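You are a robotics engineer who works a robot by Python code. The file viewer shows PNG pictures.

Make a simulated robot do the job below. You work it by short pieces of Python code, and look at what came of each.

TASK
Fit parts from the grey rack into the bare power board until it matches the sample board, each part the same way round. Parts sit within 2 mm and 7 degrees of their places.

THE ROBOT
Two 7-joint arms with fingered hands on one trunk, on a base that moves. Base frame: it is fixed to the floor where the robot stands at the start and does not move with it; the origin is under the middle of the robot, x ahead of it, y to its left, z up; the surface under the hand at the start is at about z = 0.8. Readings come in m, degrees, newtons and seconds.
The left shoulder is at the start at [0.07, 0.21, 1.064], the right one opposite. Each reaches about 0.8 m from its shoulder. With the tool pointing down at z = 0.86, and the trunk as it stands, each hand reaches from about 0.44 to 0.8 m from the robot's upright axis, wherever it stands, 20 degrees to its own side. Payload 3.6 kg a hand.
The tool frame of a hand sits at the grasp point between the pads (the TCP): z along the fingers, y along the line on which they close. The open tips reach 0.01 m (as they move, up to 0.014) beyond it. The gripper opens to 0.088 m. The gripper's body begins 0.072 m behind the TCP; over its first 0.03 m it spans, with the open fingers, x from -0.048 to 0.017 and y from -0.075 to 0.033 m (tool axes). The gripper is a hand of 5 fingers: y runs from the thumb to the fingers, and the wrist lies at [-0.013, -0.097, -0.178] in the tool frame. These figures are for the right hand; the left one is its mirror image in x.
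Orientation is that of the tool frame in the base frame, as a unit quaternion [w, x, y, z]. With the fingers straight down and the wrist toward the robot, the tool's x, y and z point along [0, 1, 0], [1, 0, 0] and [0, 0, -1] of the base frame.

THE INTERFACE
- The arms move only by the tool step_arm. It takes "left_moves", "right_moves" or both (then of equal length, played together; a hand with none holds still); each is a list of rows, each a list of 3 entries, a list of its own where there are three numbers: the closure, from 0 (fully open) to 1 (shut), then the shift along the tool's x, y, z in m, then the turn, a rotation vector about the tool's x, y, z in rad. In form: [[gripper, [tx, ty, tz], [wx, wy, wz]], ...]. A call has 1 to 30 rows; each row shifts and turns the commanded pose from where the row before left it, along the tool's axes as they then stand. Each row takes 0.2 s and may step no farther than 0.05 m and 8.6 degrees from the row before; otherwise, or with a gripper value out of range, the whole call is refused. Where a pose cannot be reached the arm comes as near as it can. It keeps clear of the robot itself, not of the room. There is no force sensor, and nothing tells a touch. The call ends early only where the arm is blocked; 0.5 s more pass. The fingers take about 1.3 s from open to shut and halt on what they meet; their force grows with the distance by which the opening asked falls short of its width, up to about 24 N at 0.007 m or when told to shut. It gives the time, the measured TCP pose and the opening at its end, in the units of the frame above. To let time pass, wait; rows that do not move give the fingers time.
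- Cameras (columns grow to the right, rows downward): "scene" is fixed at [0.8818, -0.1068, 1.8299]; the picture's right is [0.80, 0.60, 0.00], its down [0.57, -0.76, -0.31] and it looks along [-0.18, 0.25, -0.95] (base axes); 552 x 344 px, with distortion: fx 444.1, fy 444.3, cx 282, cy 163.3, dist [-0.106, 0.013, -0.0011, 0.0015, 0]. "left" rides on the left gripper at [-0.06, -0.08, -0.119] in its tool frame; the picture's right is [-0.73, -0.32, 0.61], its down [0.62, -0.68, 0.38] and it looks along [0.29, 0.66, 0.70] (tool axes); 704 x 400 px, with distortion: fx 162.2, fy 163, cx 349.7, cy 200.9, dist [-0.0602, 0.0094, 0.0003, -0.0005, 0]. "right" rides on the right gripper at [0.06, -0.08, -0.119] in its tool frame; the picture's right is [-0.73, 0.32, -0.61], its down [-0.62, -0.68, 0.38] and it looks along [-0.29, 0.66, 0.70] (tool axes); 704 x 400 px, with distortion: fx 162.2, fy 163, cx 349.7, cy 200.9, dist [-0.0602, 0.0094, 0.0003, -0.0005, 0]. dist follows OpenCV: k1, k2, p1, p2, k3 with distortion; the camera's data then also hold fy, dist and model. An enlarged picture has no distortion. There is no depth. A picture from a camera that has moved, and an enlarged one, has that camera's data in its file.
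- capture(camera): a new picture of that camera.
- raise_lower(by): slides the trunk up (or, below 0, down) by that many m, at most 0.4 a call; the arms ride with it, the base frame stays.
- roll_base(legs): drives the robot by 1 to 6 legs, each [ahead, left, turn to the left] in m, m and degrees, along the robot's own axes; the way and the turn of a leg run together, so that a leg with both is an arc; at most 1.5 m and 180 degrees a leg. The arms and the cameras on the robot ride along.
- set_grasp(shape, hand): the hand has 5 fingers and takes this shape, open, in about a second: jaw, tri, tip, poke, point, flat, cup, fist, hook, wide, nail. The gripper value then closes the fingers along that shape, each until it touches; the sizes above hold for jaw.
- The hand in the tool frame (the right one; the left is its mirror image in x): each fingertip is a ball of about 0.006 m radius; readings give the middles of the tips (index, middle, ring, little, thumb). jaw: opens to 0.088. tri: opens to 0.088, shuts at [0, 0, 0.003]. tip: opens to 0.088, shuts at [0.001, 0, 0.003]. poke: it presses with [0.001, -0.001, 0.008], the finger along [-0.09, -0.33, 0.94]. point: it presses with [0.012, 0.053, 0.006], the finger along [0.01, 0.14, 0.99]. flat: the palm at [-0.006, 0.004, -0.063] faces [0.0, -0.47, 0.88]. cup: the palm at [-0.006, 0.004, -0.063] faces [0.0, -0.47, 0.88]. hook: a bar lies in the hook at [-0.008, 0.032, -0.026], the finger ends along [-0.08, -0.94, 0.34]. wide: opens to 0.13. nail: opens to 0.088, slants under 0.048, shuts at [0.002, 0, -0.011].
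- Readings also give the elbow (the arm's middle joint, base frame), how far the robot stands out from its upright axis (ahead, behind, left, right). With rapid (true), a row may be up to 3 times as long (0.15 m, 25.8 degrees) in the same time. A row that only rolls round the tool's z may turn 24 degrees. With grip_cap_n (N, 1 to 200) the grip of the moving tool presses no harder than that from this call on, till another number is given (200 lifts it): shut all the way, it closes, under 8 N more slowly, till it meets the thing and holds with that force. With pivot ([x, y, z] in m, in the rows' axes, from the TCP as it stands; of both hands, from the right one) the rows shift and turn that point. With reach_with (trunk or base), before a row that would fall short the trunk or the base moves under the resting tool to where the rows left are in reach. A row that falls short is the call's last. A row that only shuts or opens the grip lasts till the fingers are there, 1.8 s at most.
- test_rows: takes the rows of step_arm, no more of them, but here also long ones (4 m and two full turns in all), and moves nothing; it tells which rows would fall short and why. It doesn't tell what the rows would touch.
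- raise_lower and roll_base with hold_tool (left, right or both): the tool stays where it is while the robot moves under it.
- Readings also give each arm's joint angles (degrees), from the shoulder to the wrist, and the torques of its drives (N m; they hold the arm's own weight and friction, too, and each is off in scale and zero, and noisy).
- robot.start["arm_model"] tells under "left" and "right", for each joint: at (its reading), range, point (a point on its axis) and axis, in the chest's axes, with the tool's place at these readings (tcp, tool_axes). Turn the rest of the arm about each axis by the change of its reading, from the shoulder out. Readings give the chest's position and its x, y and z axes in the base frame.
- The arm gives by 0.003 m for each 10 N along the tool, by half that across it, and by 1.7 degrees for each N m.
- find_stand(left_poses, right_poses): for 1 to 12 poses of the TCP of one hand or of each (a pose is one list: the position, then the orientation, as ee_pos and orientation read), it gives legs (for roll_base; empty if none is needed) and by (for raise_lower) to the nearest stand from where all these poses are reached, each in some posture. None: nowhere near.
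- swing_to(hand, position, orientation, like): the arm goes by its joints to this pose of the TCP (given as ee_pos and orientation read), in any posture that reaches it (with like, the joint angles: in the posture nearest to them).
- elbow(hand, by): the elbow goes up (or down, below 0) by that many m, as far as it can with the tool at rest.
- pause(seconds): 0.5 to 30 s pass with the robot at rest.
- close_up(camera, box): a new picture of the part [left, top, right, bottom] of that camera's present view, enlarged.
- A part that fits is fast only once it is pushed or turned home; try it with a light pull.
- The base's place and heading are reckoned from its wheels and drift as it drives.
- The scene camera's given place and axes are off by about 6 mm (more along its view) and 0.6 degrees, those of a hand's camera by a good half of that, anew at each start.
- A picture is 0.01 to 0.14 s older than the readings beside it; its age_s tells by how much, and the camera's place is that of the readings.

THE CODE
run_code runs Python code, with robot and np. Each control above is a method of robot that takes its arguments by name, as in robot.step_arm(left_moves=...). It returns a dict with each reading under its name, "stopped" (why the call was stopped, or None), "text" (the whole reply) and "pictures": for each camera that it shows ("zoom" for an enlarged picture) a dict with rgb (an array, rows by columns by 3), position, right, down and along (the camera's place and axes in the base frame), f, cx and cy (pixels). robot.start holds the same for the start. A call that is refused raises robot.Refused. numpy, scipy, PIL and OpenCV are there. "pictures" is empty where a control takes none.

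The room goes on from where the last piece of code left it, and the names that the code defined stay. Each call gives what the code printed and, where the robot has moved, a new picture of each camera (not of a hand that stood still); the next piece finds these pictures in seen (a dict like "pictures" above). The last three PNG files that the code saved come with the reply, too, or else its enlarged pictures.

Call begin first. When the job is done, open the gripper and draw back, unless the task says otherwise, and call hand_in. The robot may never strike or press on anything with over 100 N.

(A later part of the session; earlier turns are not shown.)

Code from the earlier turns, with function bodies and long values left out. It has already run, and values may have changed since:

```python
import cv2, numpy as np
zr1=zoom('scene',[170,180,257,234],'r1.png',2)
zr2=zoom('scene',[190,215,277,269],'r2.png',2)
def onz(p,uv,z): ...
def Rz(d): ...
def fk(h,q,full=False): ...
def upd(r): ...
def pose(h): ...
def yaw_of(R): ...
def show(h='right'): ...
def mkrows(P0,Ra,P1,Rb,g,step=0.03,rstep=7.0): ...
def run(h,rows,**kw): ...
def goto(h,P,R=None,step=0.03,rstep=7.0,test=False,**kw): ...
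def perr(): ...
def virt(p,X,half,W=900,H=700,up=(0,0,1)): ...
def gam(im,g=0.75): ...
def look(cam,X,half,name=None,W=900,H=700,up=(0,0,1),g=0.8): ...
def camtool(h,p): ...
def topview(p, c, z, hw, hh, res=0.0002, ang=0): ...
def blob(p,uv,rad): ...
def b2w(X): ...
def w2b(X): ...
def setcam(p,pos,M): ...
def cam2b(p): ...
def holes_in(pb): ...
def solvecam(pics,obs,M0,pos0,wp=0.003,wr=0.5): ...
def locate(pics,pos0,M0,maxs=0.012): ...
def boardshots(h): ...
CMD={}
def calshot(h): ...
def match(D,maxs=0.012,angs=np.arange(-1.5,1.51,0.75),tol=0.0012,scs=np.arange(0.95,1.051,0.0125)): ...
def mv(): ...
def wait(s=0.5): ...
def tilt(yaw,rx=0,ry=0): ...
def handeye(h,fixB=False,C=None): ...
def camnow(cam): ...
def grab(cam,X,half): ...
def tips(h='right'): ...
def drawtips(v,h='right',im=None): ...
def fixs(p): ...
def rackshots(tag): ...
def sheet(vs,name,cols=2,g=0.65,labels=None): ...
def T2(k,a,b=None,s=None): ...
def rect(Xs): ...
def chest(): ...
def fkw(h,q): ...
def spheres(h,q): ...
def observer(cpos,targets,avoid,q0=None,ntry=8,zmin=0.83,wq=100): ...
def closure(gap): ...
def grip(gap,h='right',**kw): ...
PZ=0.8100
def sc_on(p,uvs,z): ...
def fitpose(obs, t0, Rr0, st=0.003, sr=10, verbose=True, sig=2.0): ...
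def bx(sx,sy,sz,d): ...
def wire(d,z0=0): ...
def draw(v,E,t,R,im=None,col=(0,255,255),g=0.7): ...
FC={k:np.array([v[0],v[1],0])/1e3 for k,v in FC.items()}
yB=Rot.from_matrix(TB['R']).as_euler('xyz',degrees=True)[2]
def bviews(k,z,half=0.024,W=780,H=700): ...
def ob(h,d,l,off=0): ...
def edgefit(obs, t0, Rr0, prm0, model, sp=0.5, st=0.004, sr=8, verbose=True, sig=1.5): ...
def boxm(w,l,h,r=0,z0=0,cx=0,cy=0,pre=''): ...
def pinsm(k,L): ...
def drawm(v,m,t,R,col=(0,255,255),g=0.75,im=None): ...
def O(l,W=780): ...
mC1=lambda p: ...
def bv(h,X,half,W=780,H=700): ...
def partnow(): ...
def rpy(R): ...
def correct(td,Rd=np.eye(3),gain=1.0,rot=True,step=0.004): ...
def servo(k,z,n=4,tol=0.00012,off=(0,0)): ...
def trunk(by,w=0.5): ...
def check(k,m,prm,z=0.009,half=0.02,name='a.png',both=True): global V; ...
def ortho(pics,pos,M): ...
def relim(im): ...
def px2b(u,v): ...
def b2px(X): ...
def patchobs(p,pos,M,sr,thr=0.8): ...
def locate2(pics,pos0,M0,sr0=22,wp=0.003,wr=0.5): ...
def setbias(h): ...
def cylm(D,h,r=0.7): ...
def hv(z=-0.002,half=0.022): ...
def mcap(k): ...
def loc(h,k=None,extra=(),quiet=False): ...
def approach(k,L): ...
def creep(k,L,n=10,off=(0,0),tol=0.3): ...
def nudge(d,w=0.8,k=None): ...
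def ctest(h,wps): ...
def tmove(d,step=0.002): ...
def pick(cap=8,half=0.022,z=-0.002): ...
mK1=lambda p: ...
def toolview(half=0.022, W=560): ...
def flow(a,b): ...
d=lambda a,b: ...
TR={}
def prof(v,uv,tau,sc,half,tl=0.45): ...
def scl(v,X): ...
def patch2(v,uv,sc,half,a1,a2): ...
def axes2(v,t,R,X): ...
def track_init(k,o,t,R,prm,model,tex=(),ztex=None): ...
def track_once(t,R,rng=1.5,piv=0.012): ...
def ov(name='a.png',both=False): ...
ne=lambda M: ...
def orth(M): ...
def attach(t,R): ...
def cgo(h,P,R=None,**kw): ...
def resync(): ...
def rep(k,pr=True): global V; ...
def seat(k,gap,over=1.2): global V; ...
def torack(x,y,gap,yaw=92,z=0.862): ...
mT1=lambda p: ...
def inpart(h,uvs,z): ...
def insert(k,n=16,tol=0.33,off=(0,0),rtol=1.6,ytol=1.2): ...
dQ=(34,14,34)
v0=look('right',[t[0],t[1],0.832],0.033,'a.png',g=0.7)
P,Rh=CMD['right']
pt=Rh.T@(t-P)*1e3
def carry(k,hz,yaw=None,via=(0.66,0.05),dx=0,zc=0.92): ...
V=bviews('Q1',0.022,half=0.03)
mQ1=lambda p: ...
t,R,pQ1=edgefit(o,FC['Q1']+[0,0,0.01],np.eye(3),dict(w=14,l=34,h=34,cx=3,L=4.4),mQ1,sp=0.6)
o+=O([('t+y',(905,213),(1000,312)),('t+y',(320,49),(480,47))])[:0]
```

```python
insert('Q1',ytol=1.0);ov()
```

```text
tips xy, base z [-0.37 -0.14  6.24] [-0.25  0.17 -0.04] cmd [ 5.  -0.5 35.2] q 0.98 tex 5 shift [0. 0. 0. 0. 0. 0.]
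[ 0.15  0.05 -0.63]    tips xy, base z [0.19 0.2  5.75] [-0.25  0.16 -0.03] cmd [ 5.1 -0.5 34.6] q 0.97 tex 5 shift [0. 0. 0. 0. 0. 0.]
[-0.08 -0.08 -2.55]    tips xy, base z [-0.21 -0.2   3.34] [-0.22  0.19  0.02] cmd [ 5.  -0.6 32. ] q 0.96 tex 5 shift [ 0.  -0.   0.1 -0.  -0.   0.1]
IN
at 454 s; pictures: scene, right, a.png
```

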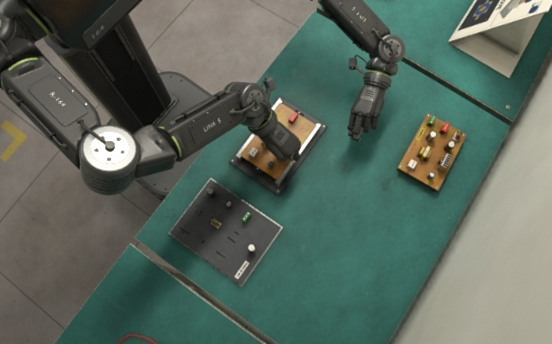

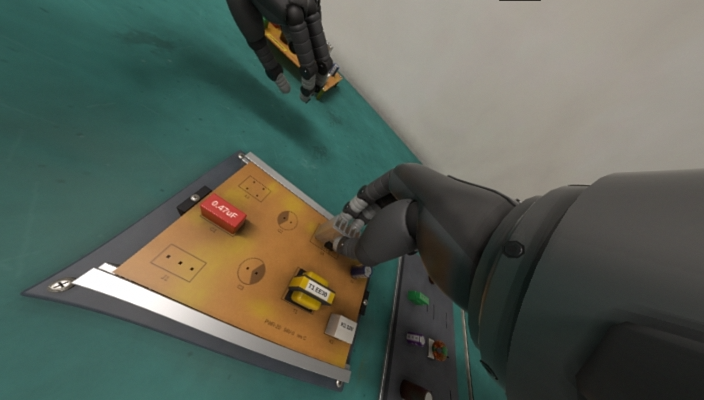

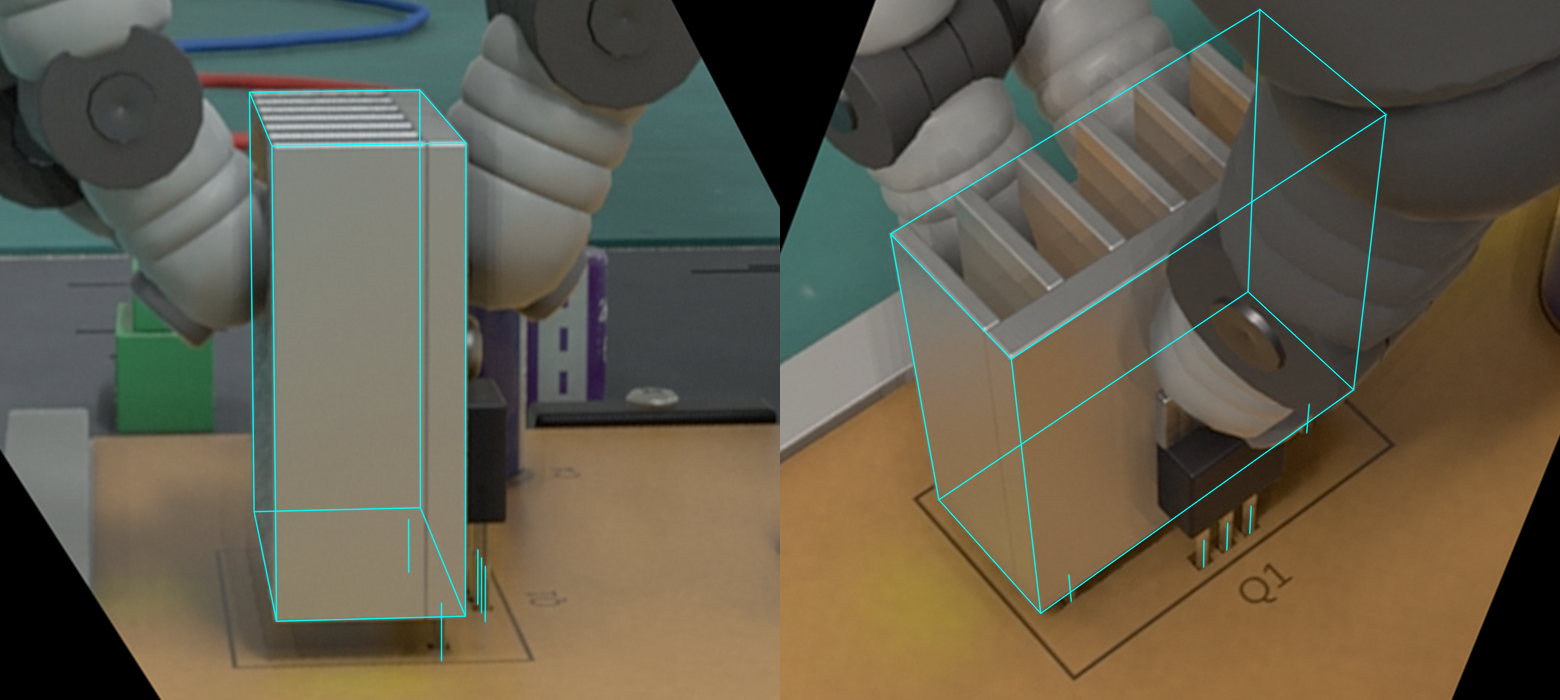

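```python
seat('Q1',0.024,1.2)
```

```text
tips xy, base z [-0.21 -0.2   3.34] [-0.22  0.19  0.02] cmd [ 5.  -0.6 32. ] q 0.95 tex 5 shift [0. 0. 0. 0. 0. 0.]
[ 0.06  0.06 -1.51]    tips xy, base z [ 0.04 -0.06  1.5 ] [-0.32  0.16 -0.05] cmd [ 5.1 -0.5 30.5] q 0.95 tex 5 shift [-0.  -0.  -0.  -0.1 -0.  -0.1]
[-0.01  0.02 -1.51]    tips xy, base z [0.3  0.28 0.66] [-0.05  0.16  0.07] cmd [ 5.1 -0.5 29. ] q 0.95 tex 5 shift [ 0.   0.1 -0.   0.3  0.   0.1]
[-0.09 -0.08 -1.51]    tips xy, base z [-0.07  0.15  0.07] [0.18 0.32 0.01] cmd [ 5.  -0.6 27.5] q 0.92 tex 5 shift [-0.1 -0.   0.3  0.2  0.2 -0. ]
left n 33 rms 0.23 dpos [ 2.23 -0.33  2.65] drot [ 0.06 -0.01 -0.11]
right n 43 rms 0.17 dpos [-0.51  1.22  0.04] drot [-0.16 -0.04 -0.07]
at 463 s; pictures: scene, right, a.png
```

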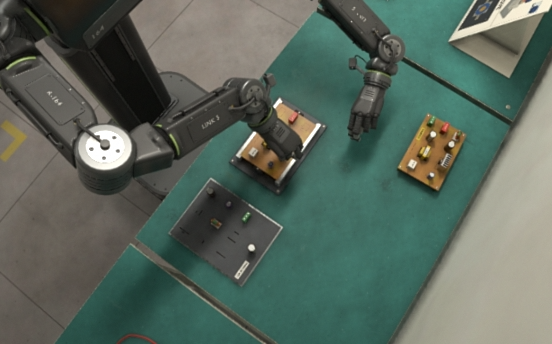

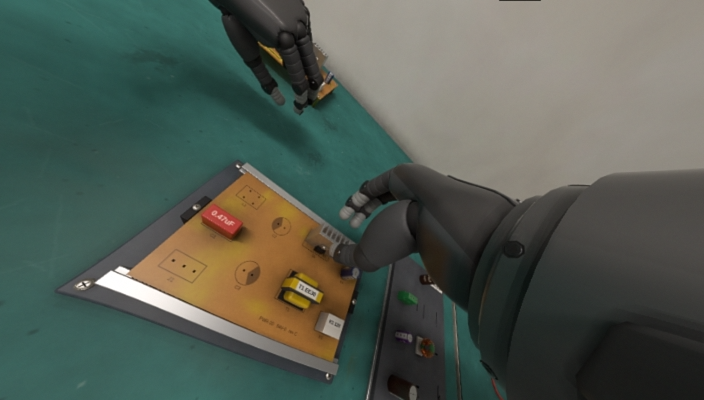

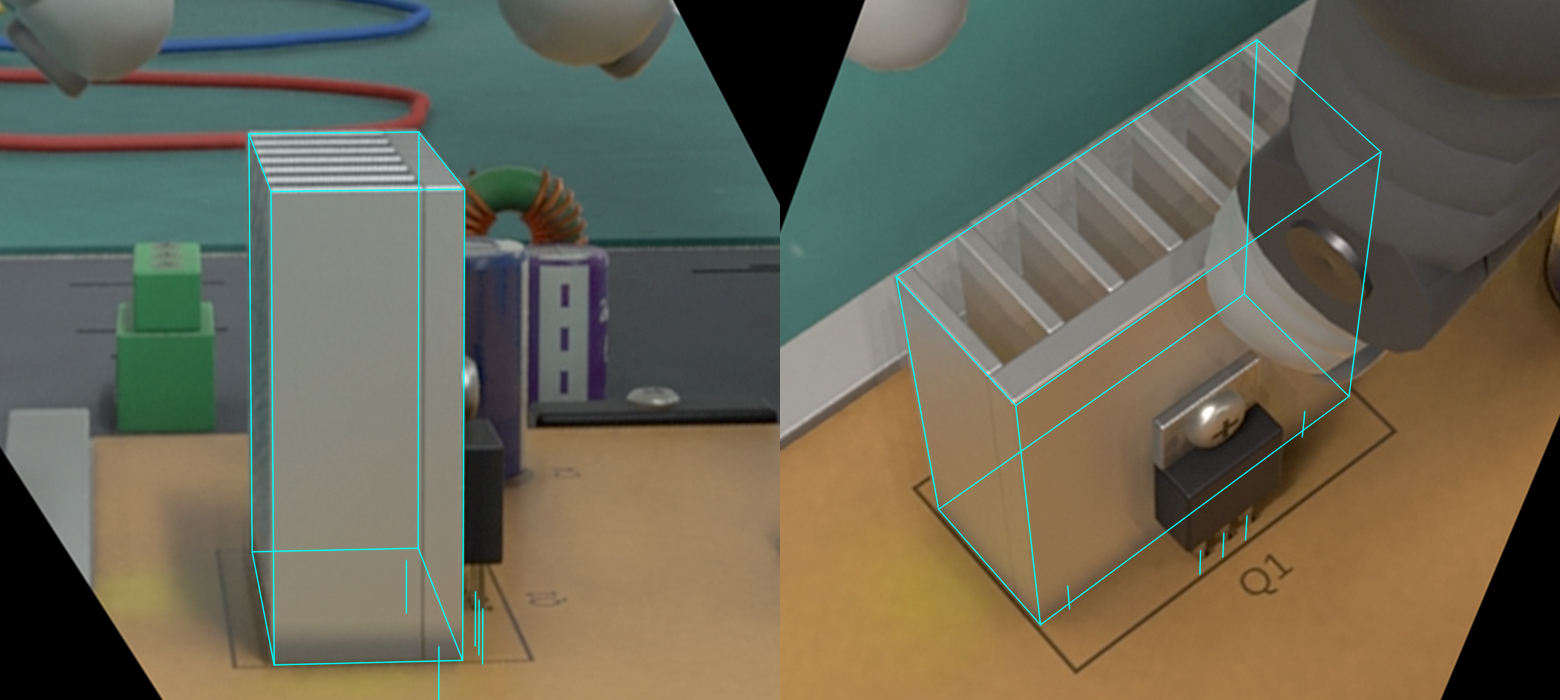

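```python
TR.clear()
print(sc_on(zr1,[(514,141)],PZ+0.0308),sc_on(zr2,[(781,411)],PZ+0.0308))
def torack(x,y,gap,yaw=92,z=0.862):
    P=CMD['right'][0];cgo('right',[P[0],P[1],0.92],step=0.015);grip(gap)
    cgo('right',[0.66,0.06,0.925],50);cgo('right',[x,y,0.915],yaw);cgo('right',[x,y,z],yaw,step=0.015);wait(1.0);perr()
torack(0.5952,-0.0070,0.031,z=0.868)
v=look('right',[0.5952,-0.0070,0.828],0.033,g=0.7,W=780,H=700);vb=look('left',[0.7525,-0.0535,0.826],0.025,W=780,H=700)
sheet([v,vb],'a.png')
```

```text
[[ 0.59510344 -0.00703005  0.8408    ]] [[ 0.75260145 -0.05332848  0.8408    ]]
   err mm [1.8 0.9 0.9] deg [ 0.12 -0.11 -0.05]
at 471 s; pictures: scene, right, a.png
```

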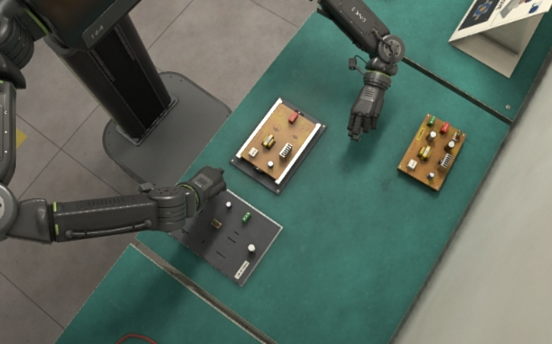

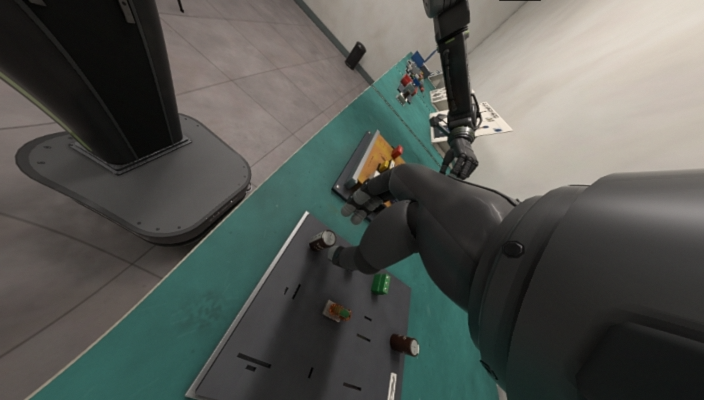

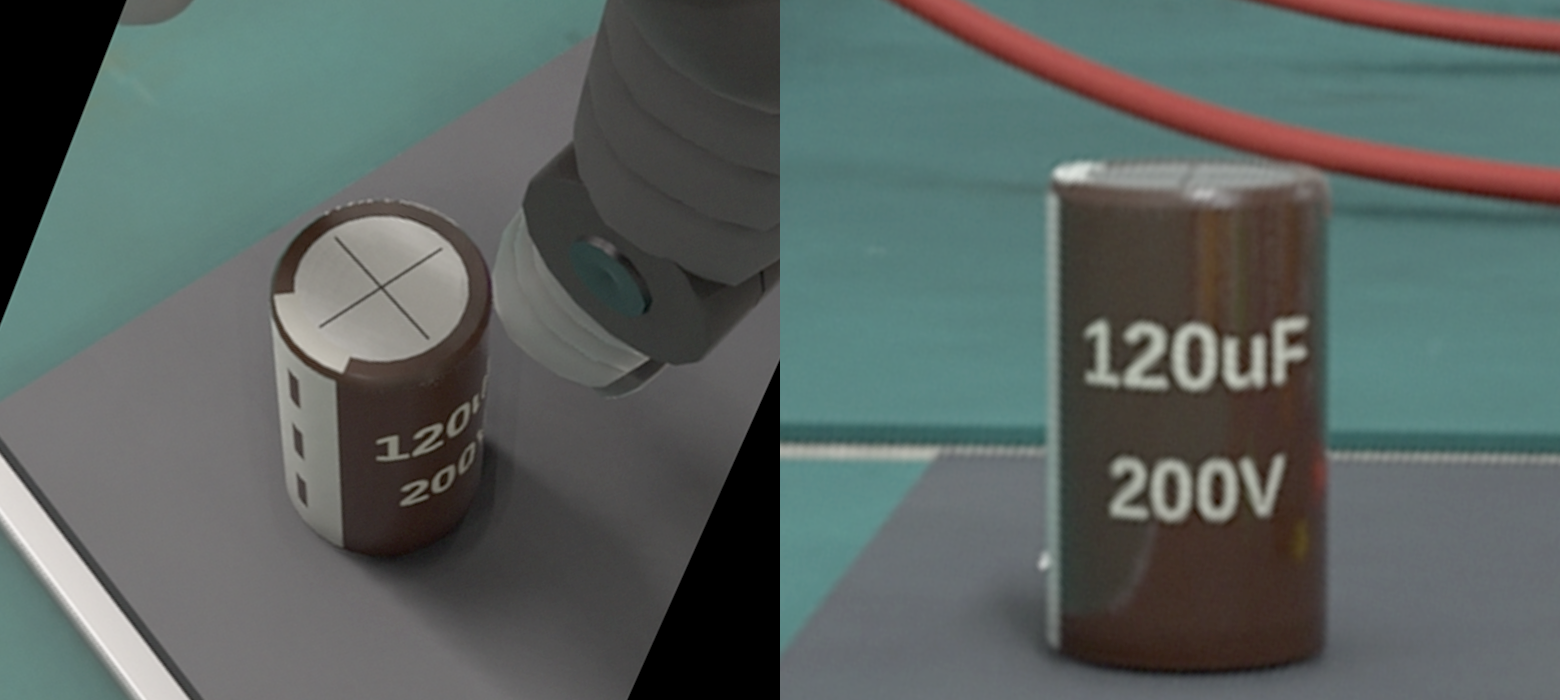

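```python
c=onz(v,[(381,287)],0.8402)[0];print(c)
cgo('right',[c[0],c[1]-0.0003,0.85],92,step=0.008);cgo('right',[c[0],c[1]-0.0003,0.8335],92,step=0.004);wait(1);perr()
v0=look('right',[c[0],c[1],0.828],0.027,'a.png',g=0.65)
```

```text
[ 0.59367012 -0.00797666  0.8402    ]
   err mm [-0.77 -0.32  2.2 ] deg [ 0.12 -0.11 -0.05]
at 475 s; pictures: scene, right, a.png
```

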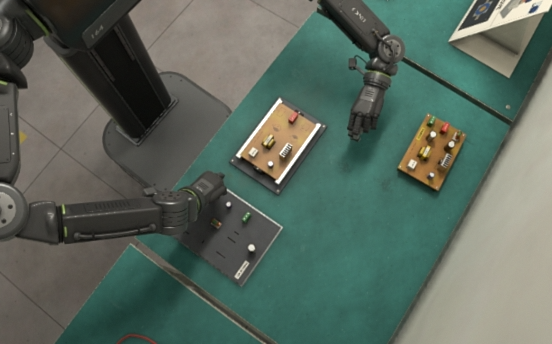

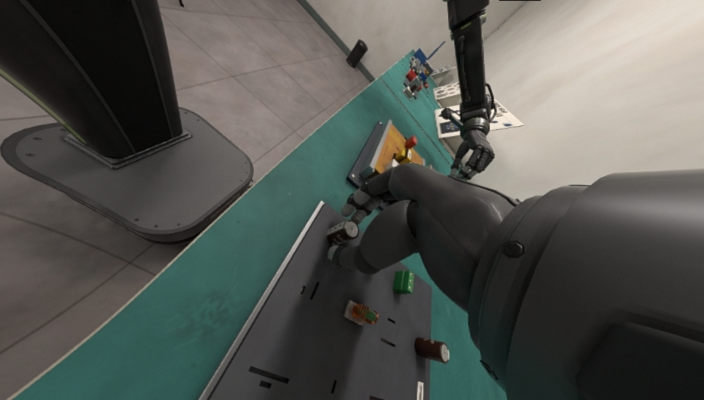

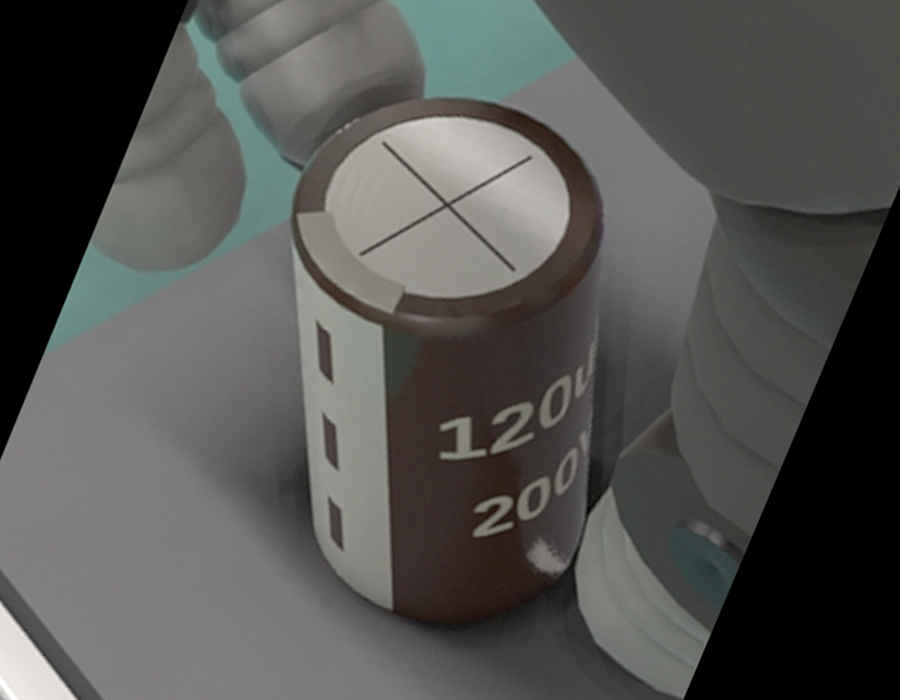

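```python
c=onz(v0,[(447,204)],0.8400)[0];P,Rh=CMD['right'];pt=Rh.T@(c-P)*1e3;print(c,pt)
tmove((np.clip(pt[0],-2,2),np.clip(pt[1]-0.6,-2,2),0));wait(0.8);pick(10,half=0.026,z=-0.005)
```

```text
[ 0.5941328 -0.0070847  0.84     ] [-0.50399378  1.17508893 -6.5       ]
[[0.0085, 0.0102, 0.0034], [-0.0091, 0.0106, 0.0041], [-0.0213, -0.005, -0.0541], [-0.0303, -0.0056, -0.0591], [-0.0001, -0.0131, 0.0023]] 0.0103
[[0.0085, 0.0102, 0.0034], [-0.0091, 0.0106, 0.0041], [-0.0209, -0.0043, -0.0546], [-0.0306, -0.0054, -0.0593], [-0.0001, -0.0131, 0.0023]] 0.0103
at 481 s; pictures: scene, right, a.png
```

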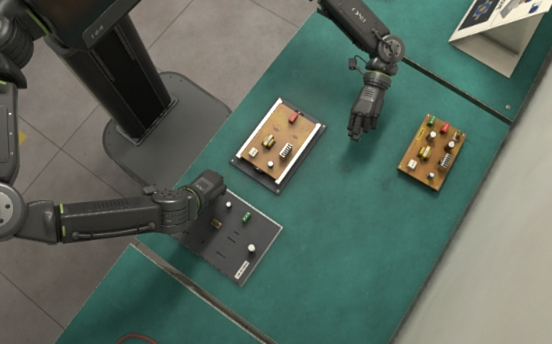

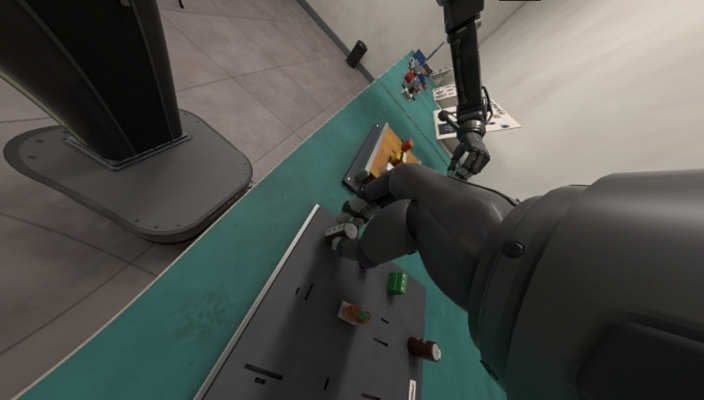

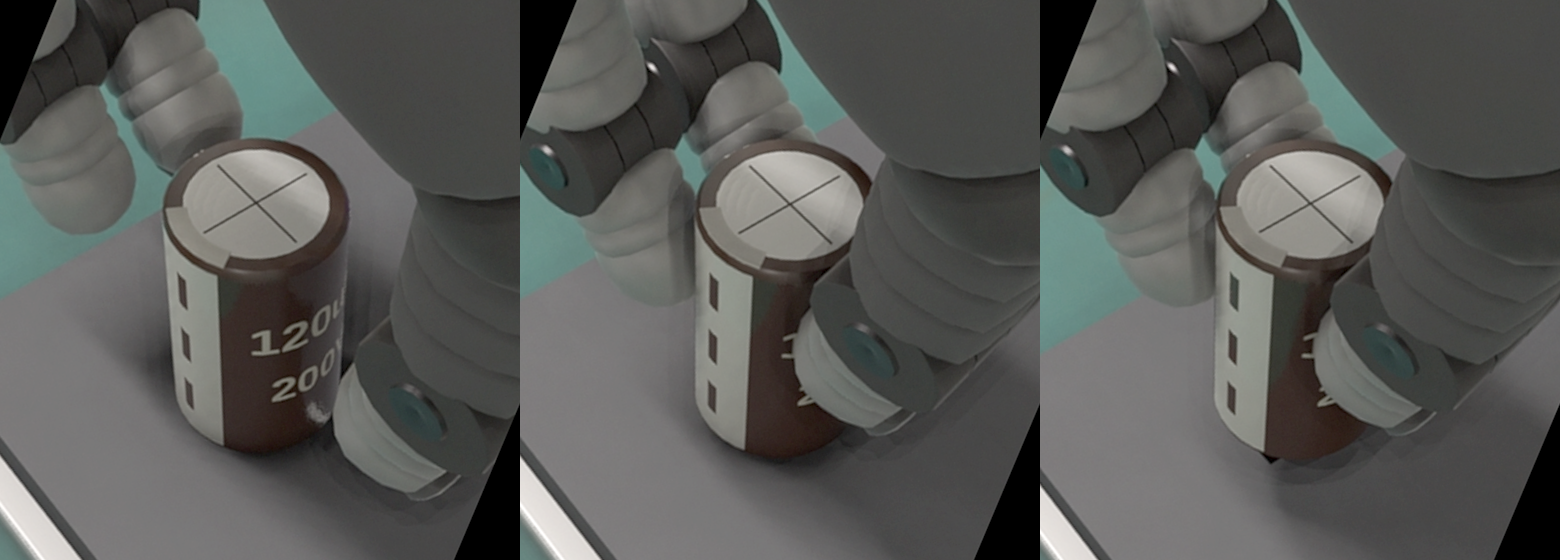

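```python
carry('C2',0.034,via=(0.63,0.07))
V=bviews('C2',0.022,half=0.026);sheet([V['left'],V['right']],'a.png',g=0.65)
```

```text
err mm [-0.87  0.97  3.14] deg [-0.16 -0.16 -0.16]
right P [0.6724 0.2186 0.8675] yaw 1.70 z [ 0.003 -0.003 -1.   ] gap 0.011 q [83.9, 5.2, -110.2, 87.1, 44.4, -68.7, 97.0] t 492.2
left n 29 rms 0.17 dpos [ 2.37 -0.38  2.74] drot [ 0.05 -0.01 -0.11]
right n 38 rms 0.21 dpos [-1.83  0.23  1.12] drot [-0.04 -0.3  -0.06]
at 492 s; pictures: scene, right, a.png
```

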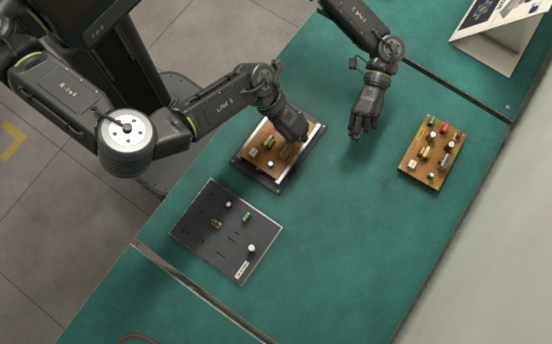

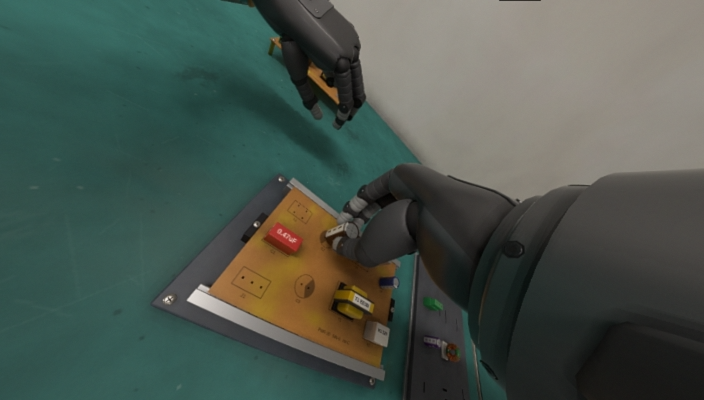

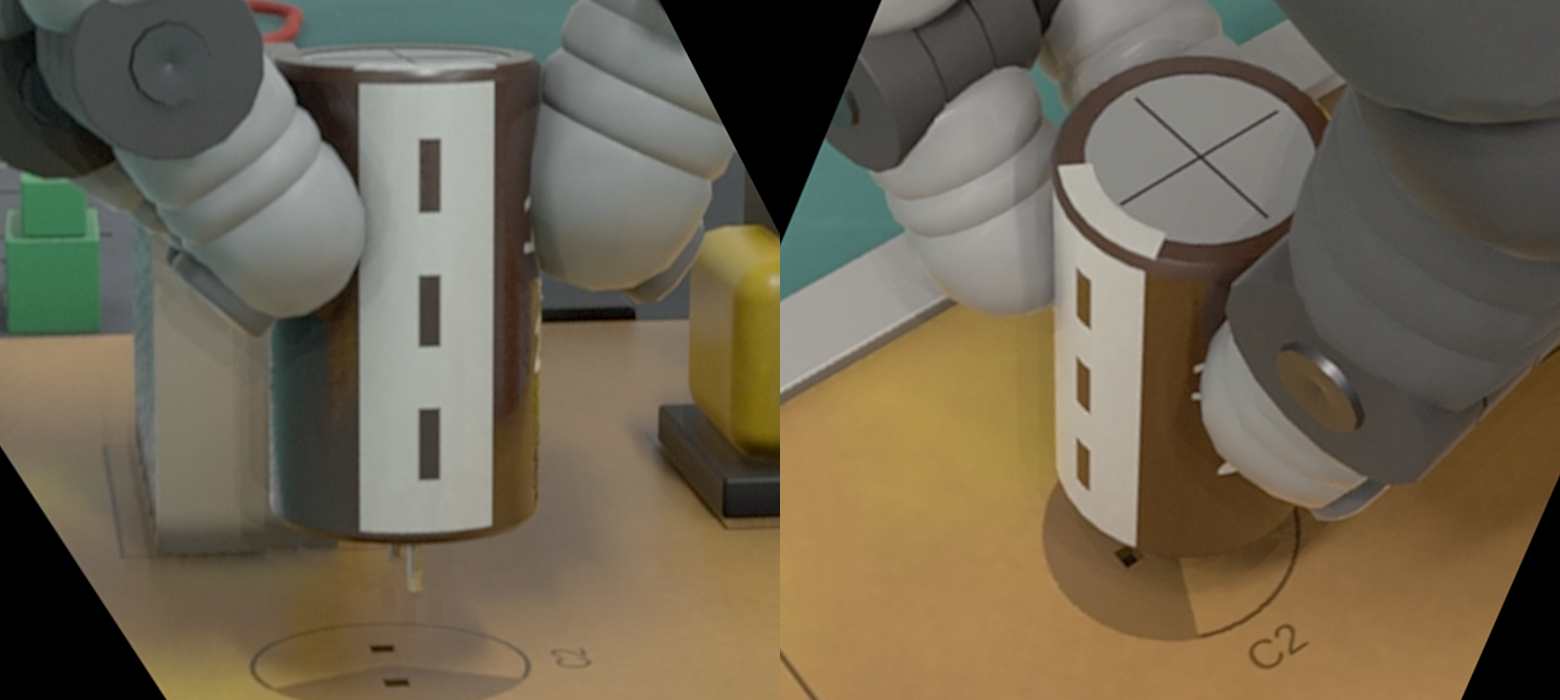

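```python
def mcap2(k,sg):
    base=mcap(k)
    def m(p):
        d=base(p);R_=sg*(p['D']/2+0.05)
        for i in range(3): d['d%d'%i]=[0,R_,p['z1']+(1-i)*p['dz']]
        d['dl']=((0,R_,0),(0,R_,p['h']),0)
        return d
    return m
mC2=mcap2('C2',1)
o=O([('p0',(414,591)),('side',(270,400),(271,500),(540,340),(539,490),(1054,230),(1057,460),(1055,350)),('tc',(404,56),(1200,157)),('bot',(405,544),(1185,559),(320,535),(490,538),(1085,515)),
 ('+x',(1135,98)),('-x',(1268,217)),('-y',(1278,111)),('ly',(1122,204)),('top',(1200,56),(1057,140),(404,45)),('d0',(429.5,176),(1084,299)),('d1',(429.5,311),(1082,385)),('d2',(429,444),(1084,465))])
t,R,pC2=edgefit(o,FC['C2']+[0,0,0.01],np.eye(3),dict(D=18,h=31,c=5.5,L=4.4,z1=15.5,dz=8.7),mC2)
o2=[x for x in o if x[1][0]!='d']+O([('dl',(429.5,176),(429,444)),('dl',(1084,299),(1084,465))])
track_init('C2',o2,t,R,pC2,mC2,tex=[(1200,157),(1142,104),(1261,211),(1270,116)],ztex=pC2['h']);TR.update(z=0.018,half=0.026)
correct(FC['C2']+[0,0,0.0072]);wait(1);rep('C2');ov()
```

```text
t [26.89 23.45 10.48] rpy [ 1.66 -0.27  2.42] sd [0.05 0.09 0.06] [0.19 0.13 0.29] {'D': 17.99, 'h': 30.92, 'c': 6.18, 'L': 4.41, 'z1': 15.5, 'dz': 8.72}
   res [0, 0, 1, 1, 1, 1, -1, 0, 0, 1, 1, 1, 0, 0, 1, -1, 2, -1, 1, 0, 0, 1, 0, 0, 0, -1, -2, 0, 0, 0, -1, 0, 0, 0, 2, 0, 0, 0, 0, -1]
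tracker 25 4
    tips xy, base z [-0.36 -0.6   6.14] [-0.02  0.35  0.24] cmd [ 1.2  1.2 30.7] q 0.94 tex 4 shift [ 0.  -0.  -0.   0.   0.   0.2]
at 494 s; pictures: scene, right, a.png
```

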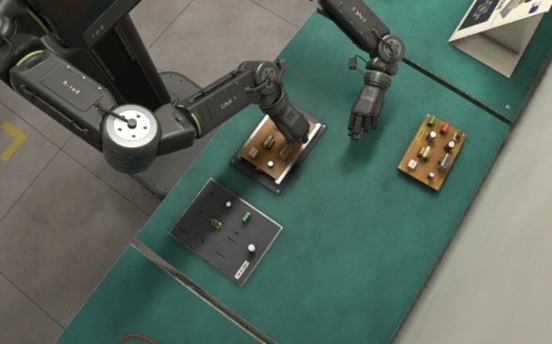

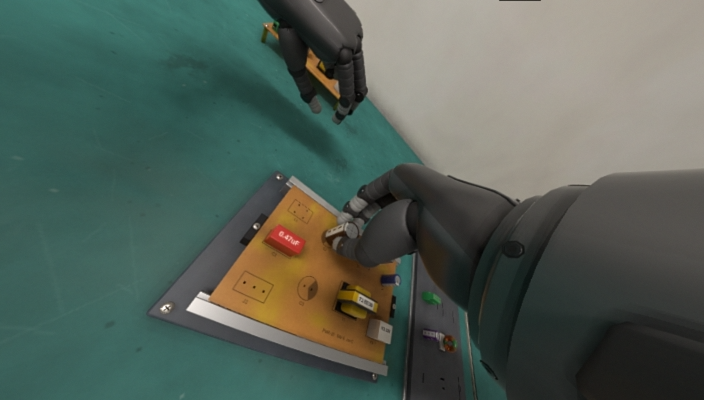

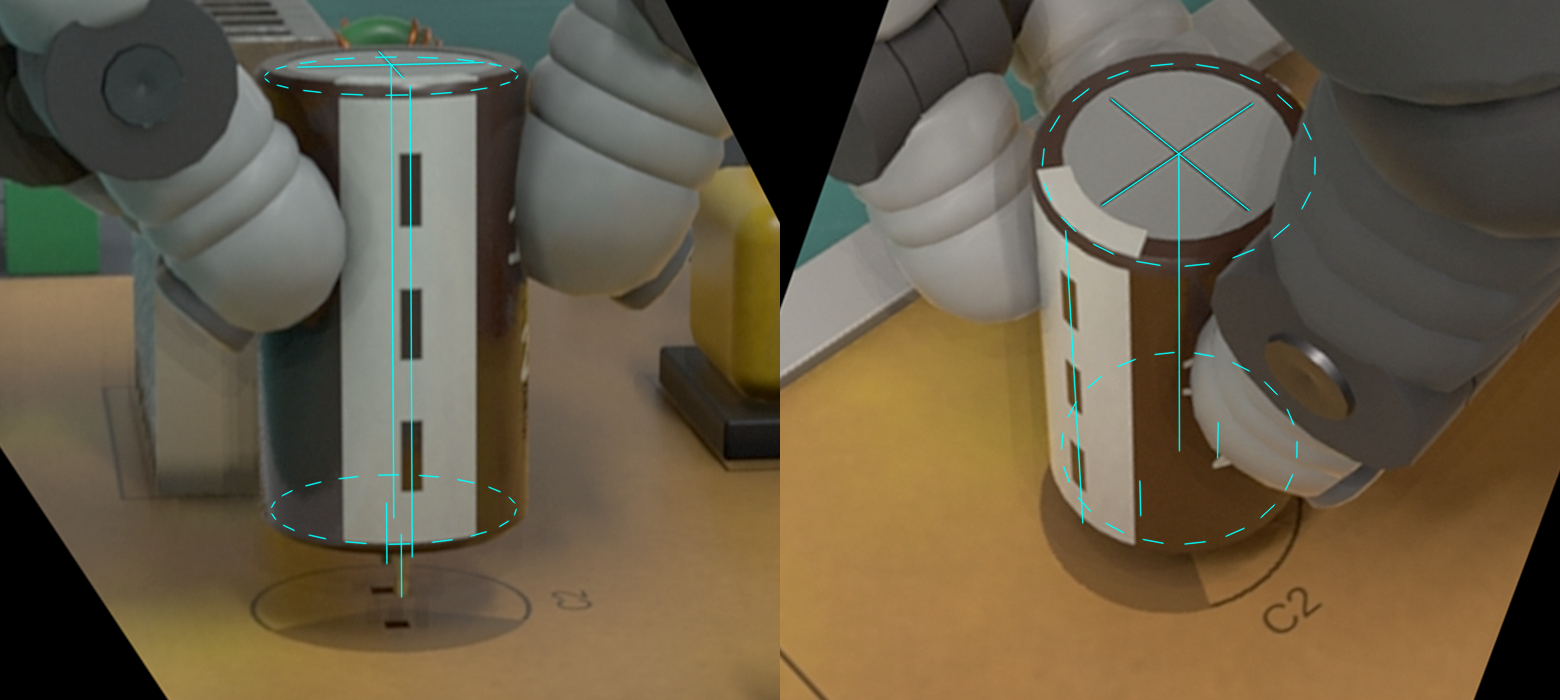

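```python
insert('C2',ytol=2.0);ov()
```

```text
tips xy, base z [-0.36 -0.6   6.14] [-0.01  0.35  0.24] cmd [ 1.2  1.2 30.7] q 0.94 tex 4 shift [0. 0. 0. 0. 0. 0.]
[ 0.15  0.24 -0.62]    tips xy, base z [-0.1  -0.24  5.27] [-0.02  0.34  0.24] cmd [ 1.4  1.4 30.1] q 0.95 tex 4 shift [0. 0. 0. 0. 0. 0.]
[ 0.04  0.1  -2.16]    tips xy, base z [ 0.31 -0.22  3.  ] [-0.29  0.67  0.04] cmd [ 1.4  1.5 27.9] q 0.94 tex 4 shift [-0.1 -0.   0.  -0.3  0.3 -0.2]
IN
at 497 s; pictures: scene, right, a.png
```

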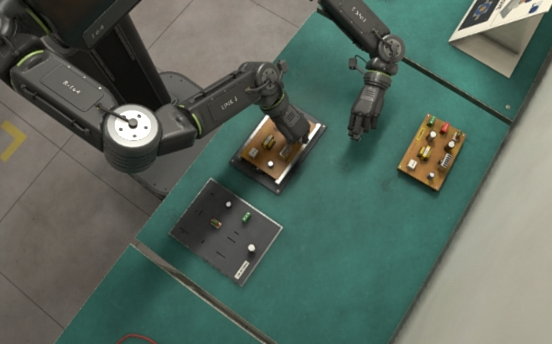

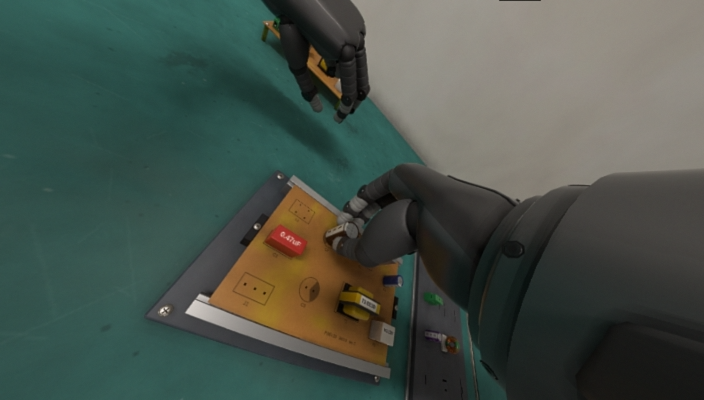

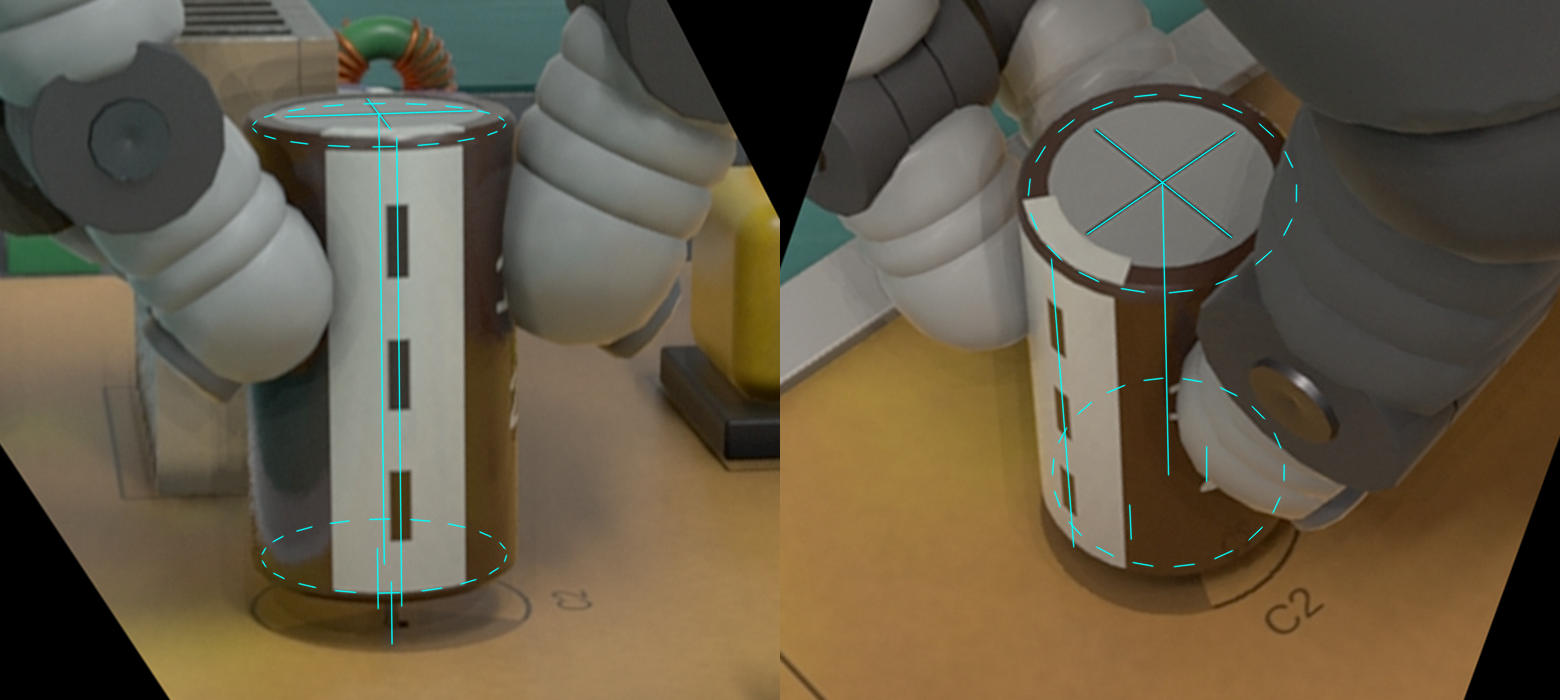

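```python
seat('C2',0.028,1.2)
```

```text
tips xy, base z [ 0.31 -0.22  3.  ] [-0.29  0.67  0.04] cmd [ 1.4  1.5 27.9] q 0.95 tex 4 shift [0. 0. 0. 0. 0. 0.]
[-0.09  0.07 -1.4 ]    tips xy, base z [ 0.34 -0.08  1.29] [-0.13  0.42  0.08] cmd [ 1.3  1.6 26.5] q 0.96 tex 4 shift [ 0.1  0.  -0.1  0.2 -0.3  0. ]
[-0.1   0.02 -1.4 ]    tips xy, base z [ 0.06 -0.58  0.09] [-0.21  1.12  1.88] cmd [ 1.2  1.6 25.1] q 0.92 tex 4 shift [ 0.  -0.3 -0.1 -0.1  0.7  1.9]
[-0.02  0.18 -1.4 ]    tips xy, base z [ 0.11 -0.61  0.18] [-0.79  1.48  2.  ] cmd [ 1.2  1.8 23.7] q 0.93 tex 4 shift [ 0.  -0.   0.5 -0.6  0.4  0.2]
left n 26 rms 0.19 dpos [ 2.6  -0.29  2.76] drot [ 0.06 -0.   -0.21]
right n 37 rms 0.14 dpos [ 0.36 -0.66  0.25] drot [-0.08  0.05 -0.11]
at 505 s; pictures: scene, right, a.png
```

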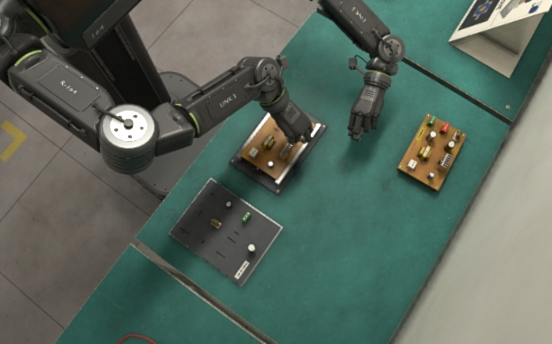

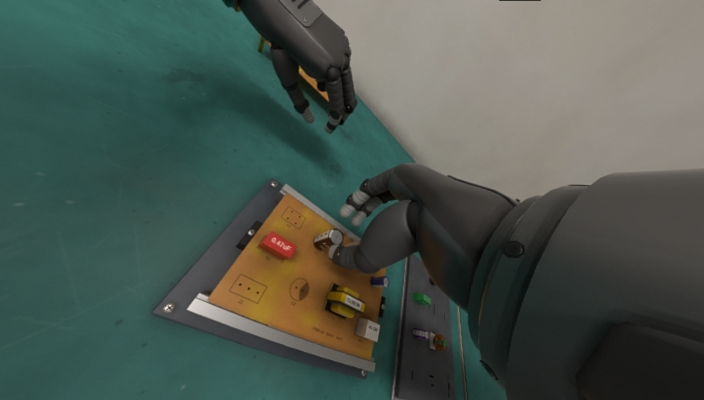

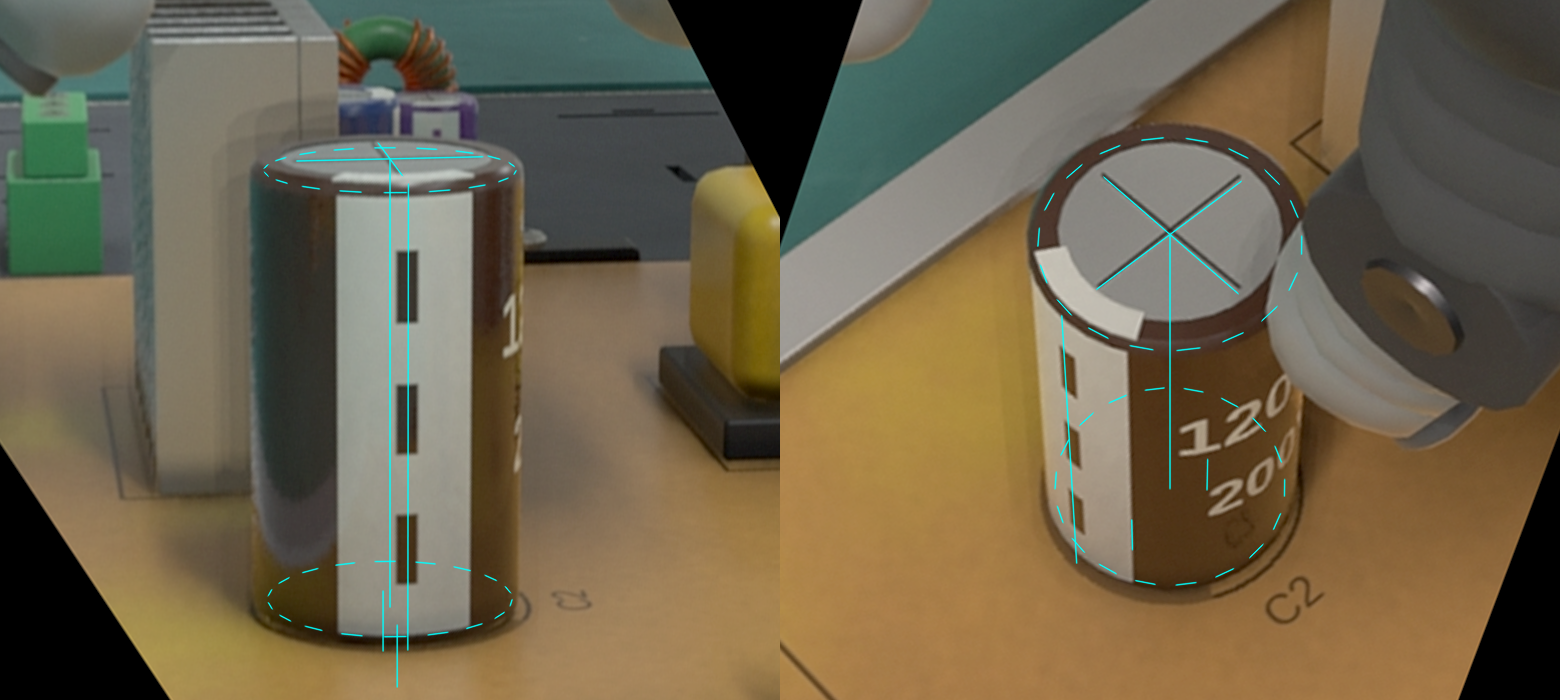

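```python
TR.clear()
cgo('left',CMD['left'][0]+[0.01,0.02,0.0])
c=sc_on(zr1,[(520,549),(657,557)],PZ+0.003);print(c.mean(0))
torack(0.649,-0.0575,0.024,z=0.860)
loc('left');setbias('left')
v=look('right',[0.649,-0.0575,0.823],0.028,'a.png',g=0.7)
```

```text
[ 0.6486386  -0.05712907  0.813     ]
   err mm [-2.  1. -1.] deg [ 0.34  0.24 -0.05]
left n 24 rms 0.20 dpos [ 2.4  -0.65  1.56] drot [ 0.1   0.03 -0.16]
at 516 s; pictures: scene, right, left, a.png
```

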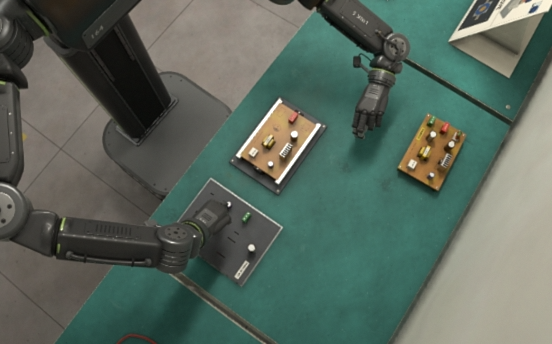

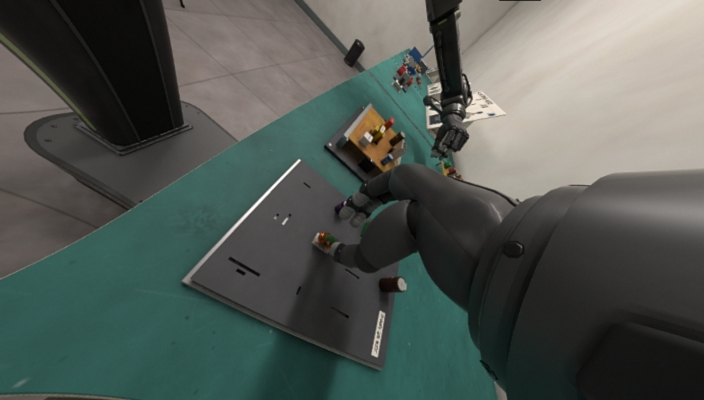

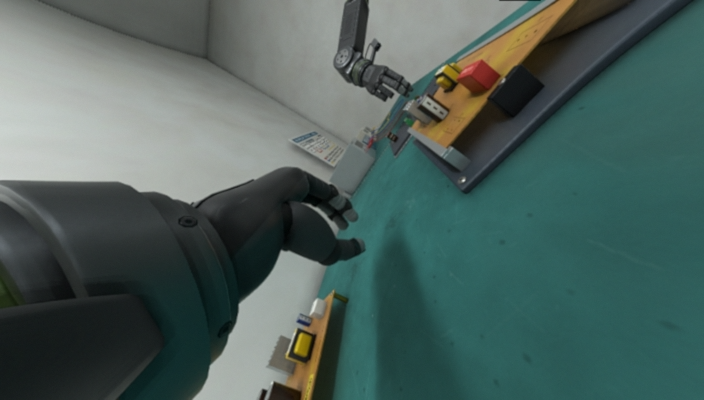

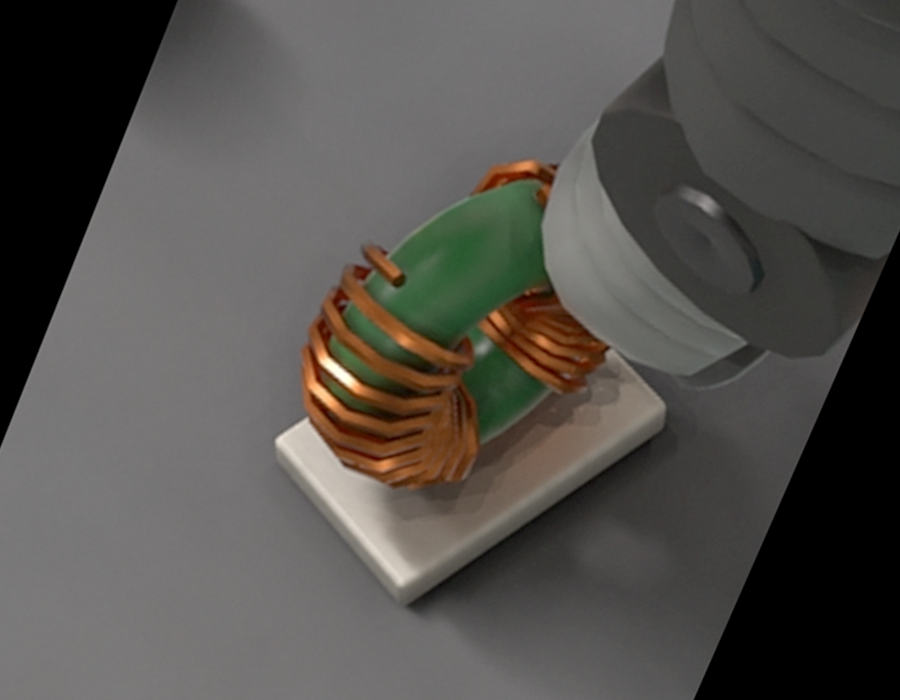

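```python
dL=(22,14,3)
o=[(v,bx(*s,dL),uv) for s,uv in [((-1,1,1),(274,440)),((-1,-1,0),(404,607)),((-1,-1,1),(401,584)),((1,-1,1),(667,404)),((1,-1,0),(665,427)),((-1,1,0),(277,462))]]
t,R=fitpose(o,np.array([0.6487,-0.0572,PZ]),Rz(2),st=0.0008,sr=1)
cgo('right',[t[0],t[1]+0.0003,0.842],92,step=0.008);cgo('right',[t[0],t[1]+0.0003,t[2]+0.0175],92,step=0.004);wait(1);perr()
v0=look('right',[t[0],t[1],0.822],0.028,'a.png',g=0.7)
```

```text
t [650.86 -57.36 809.24] rpy [-1.31  0.11  2.3 ] sd [0.19 0.25 0.52] [0.71 0.64 0.36] res [[-2, -2], [0, 1], [1, 2], [1, -1], [1, 0], [-2, 0]]
   err mm [ 0.54  0.36 -0.04] deg [ 0.34  0.35 -0.05]
at 519 s; pictures: scene, right, a.png
```

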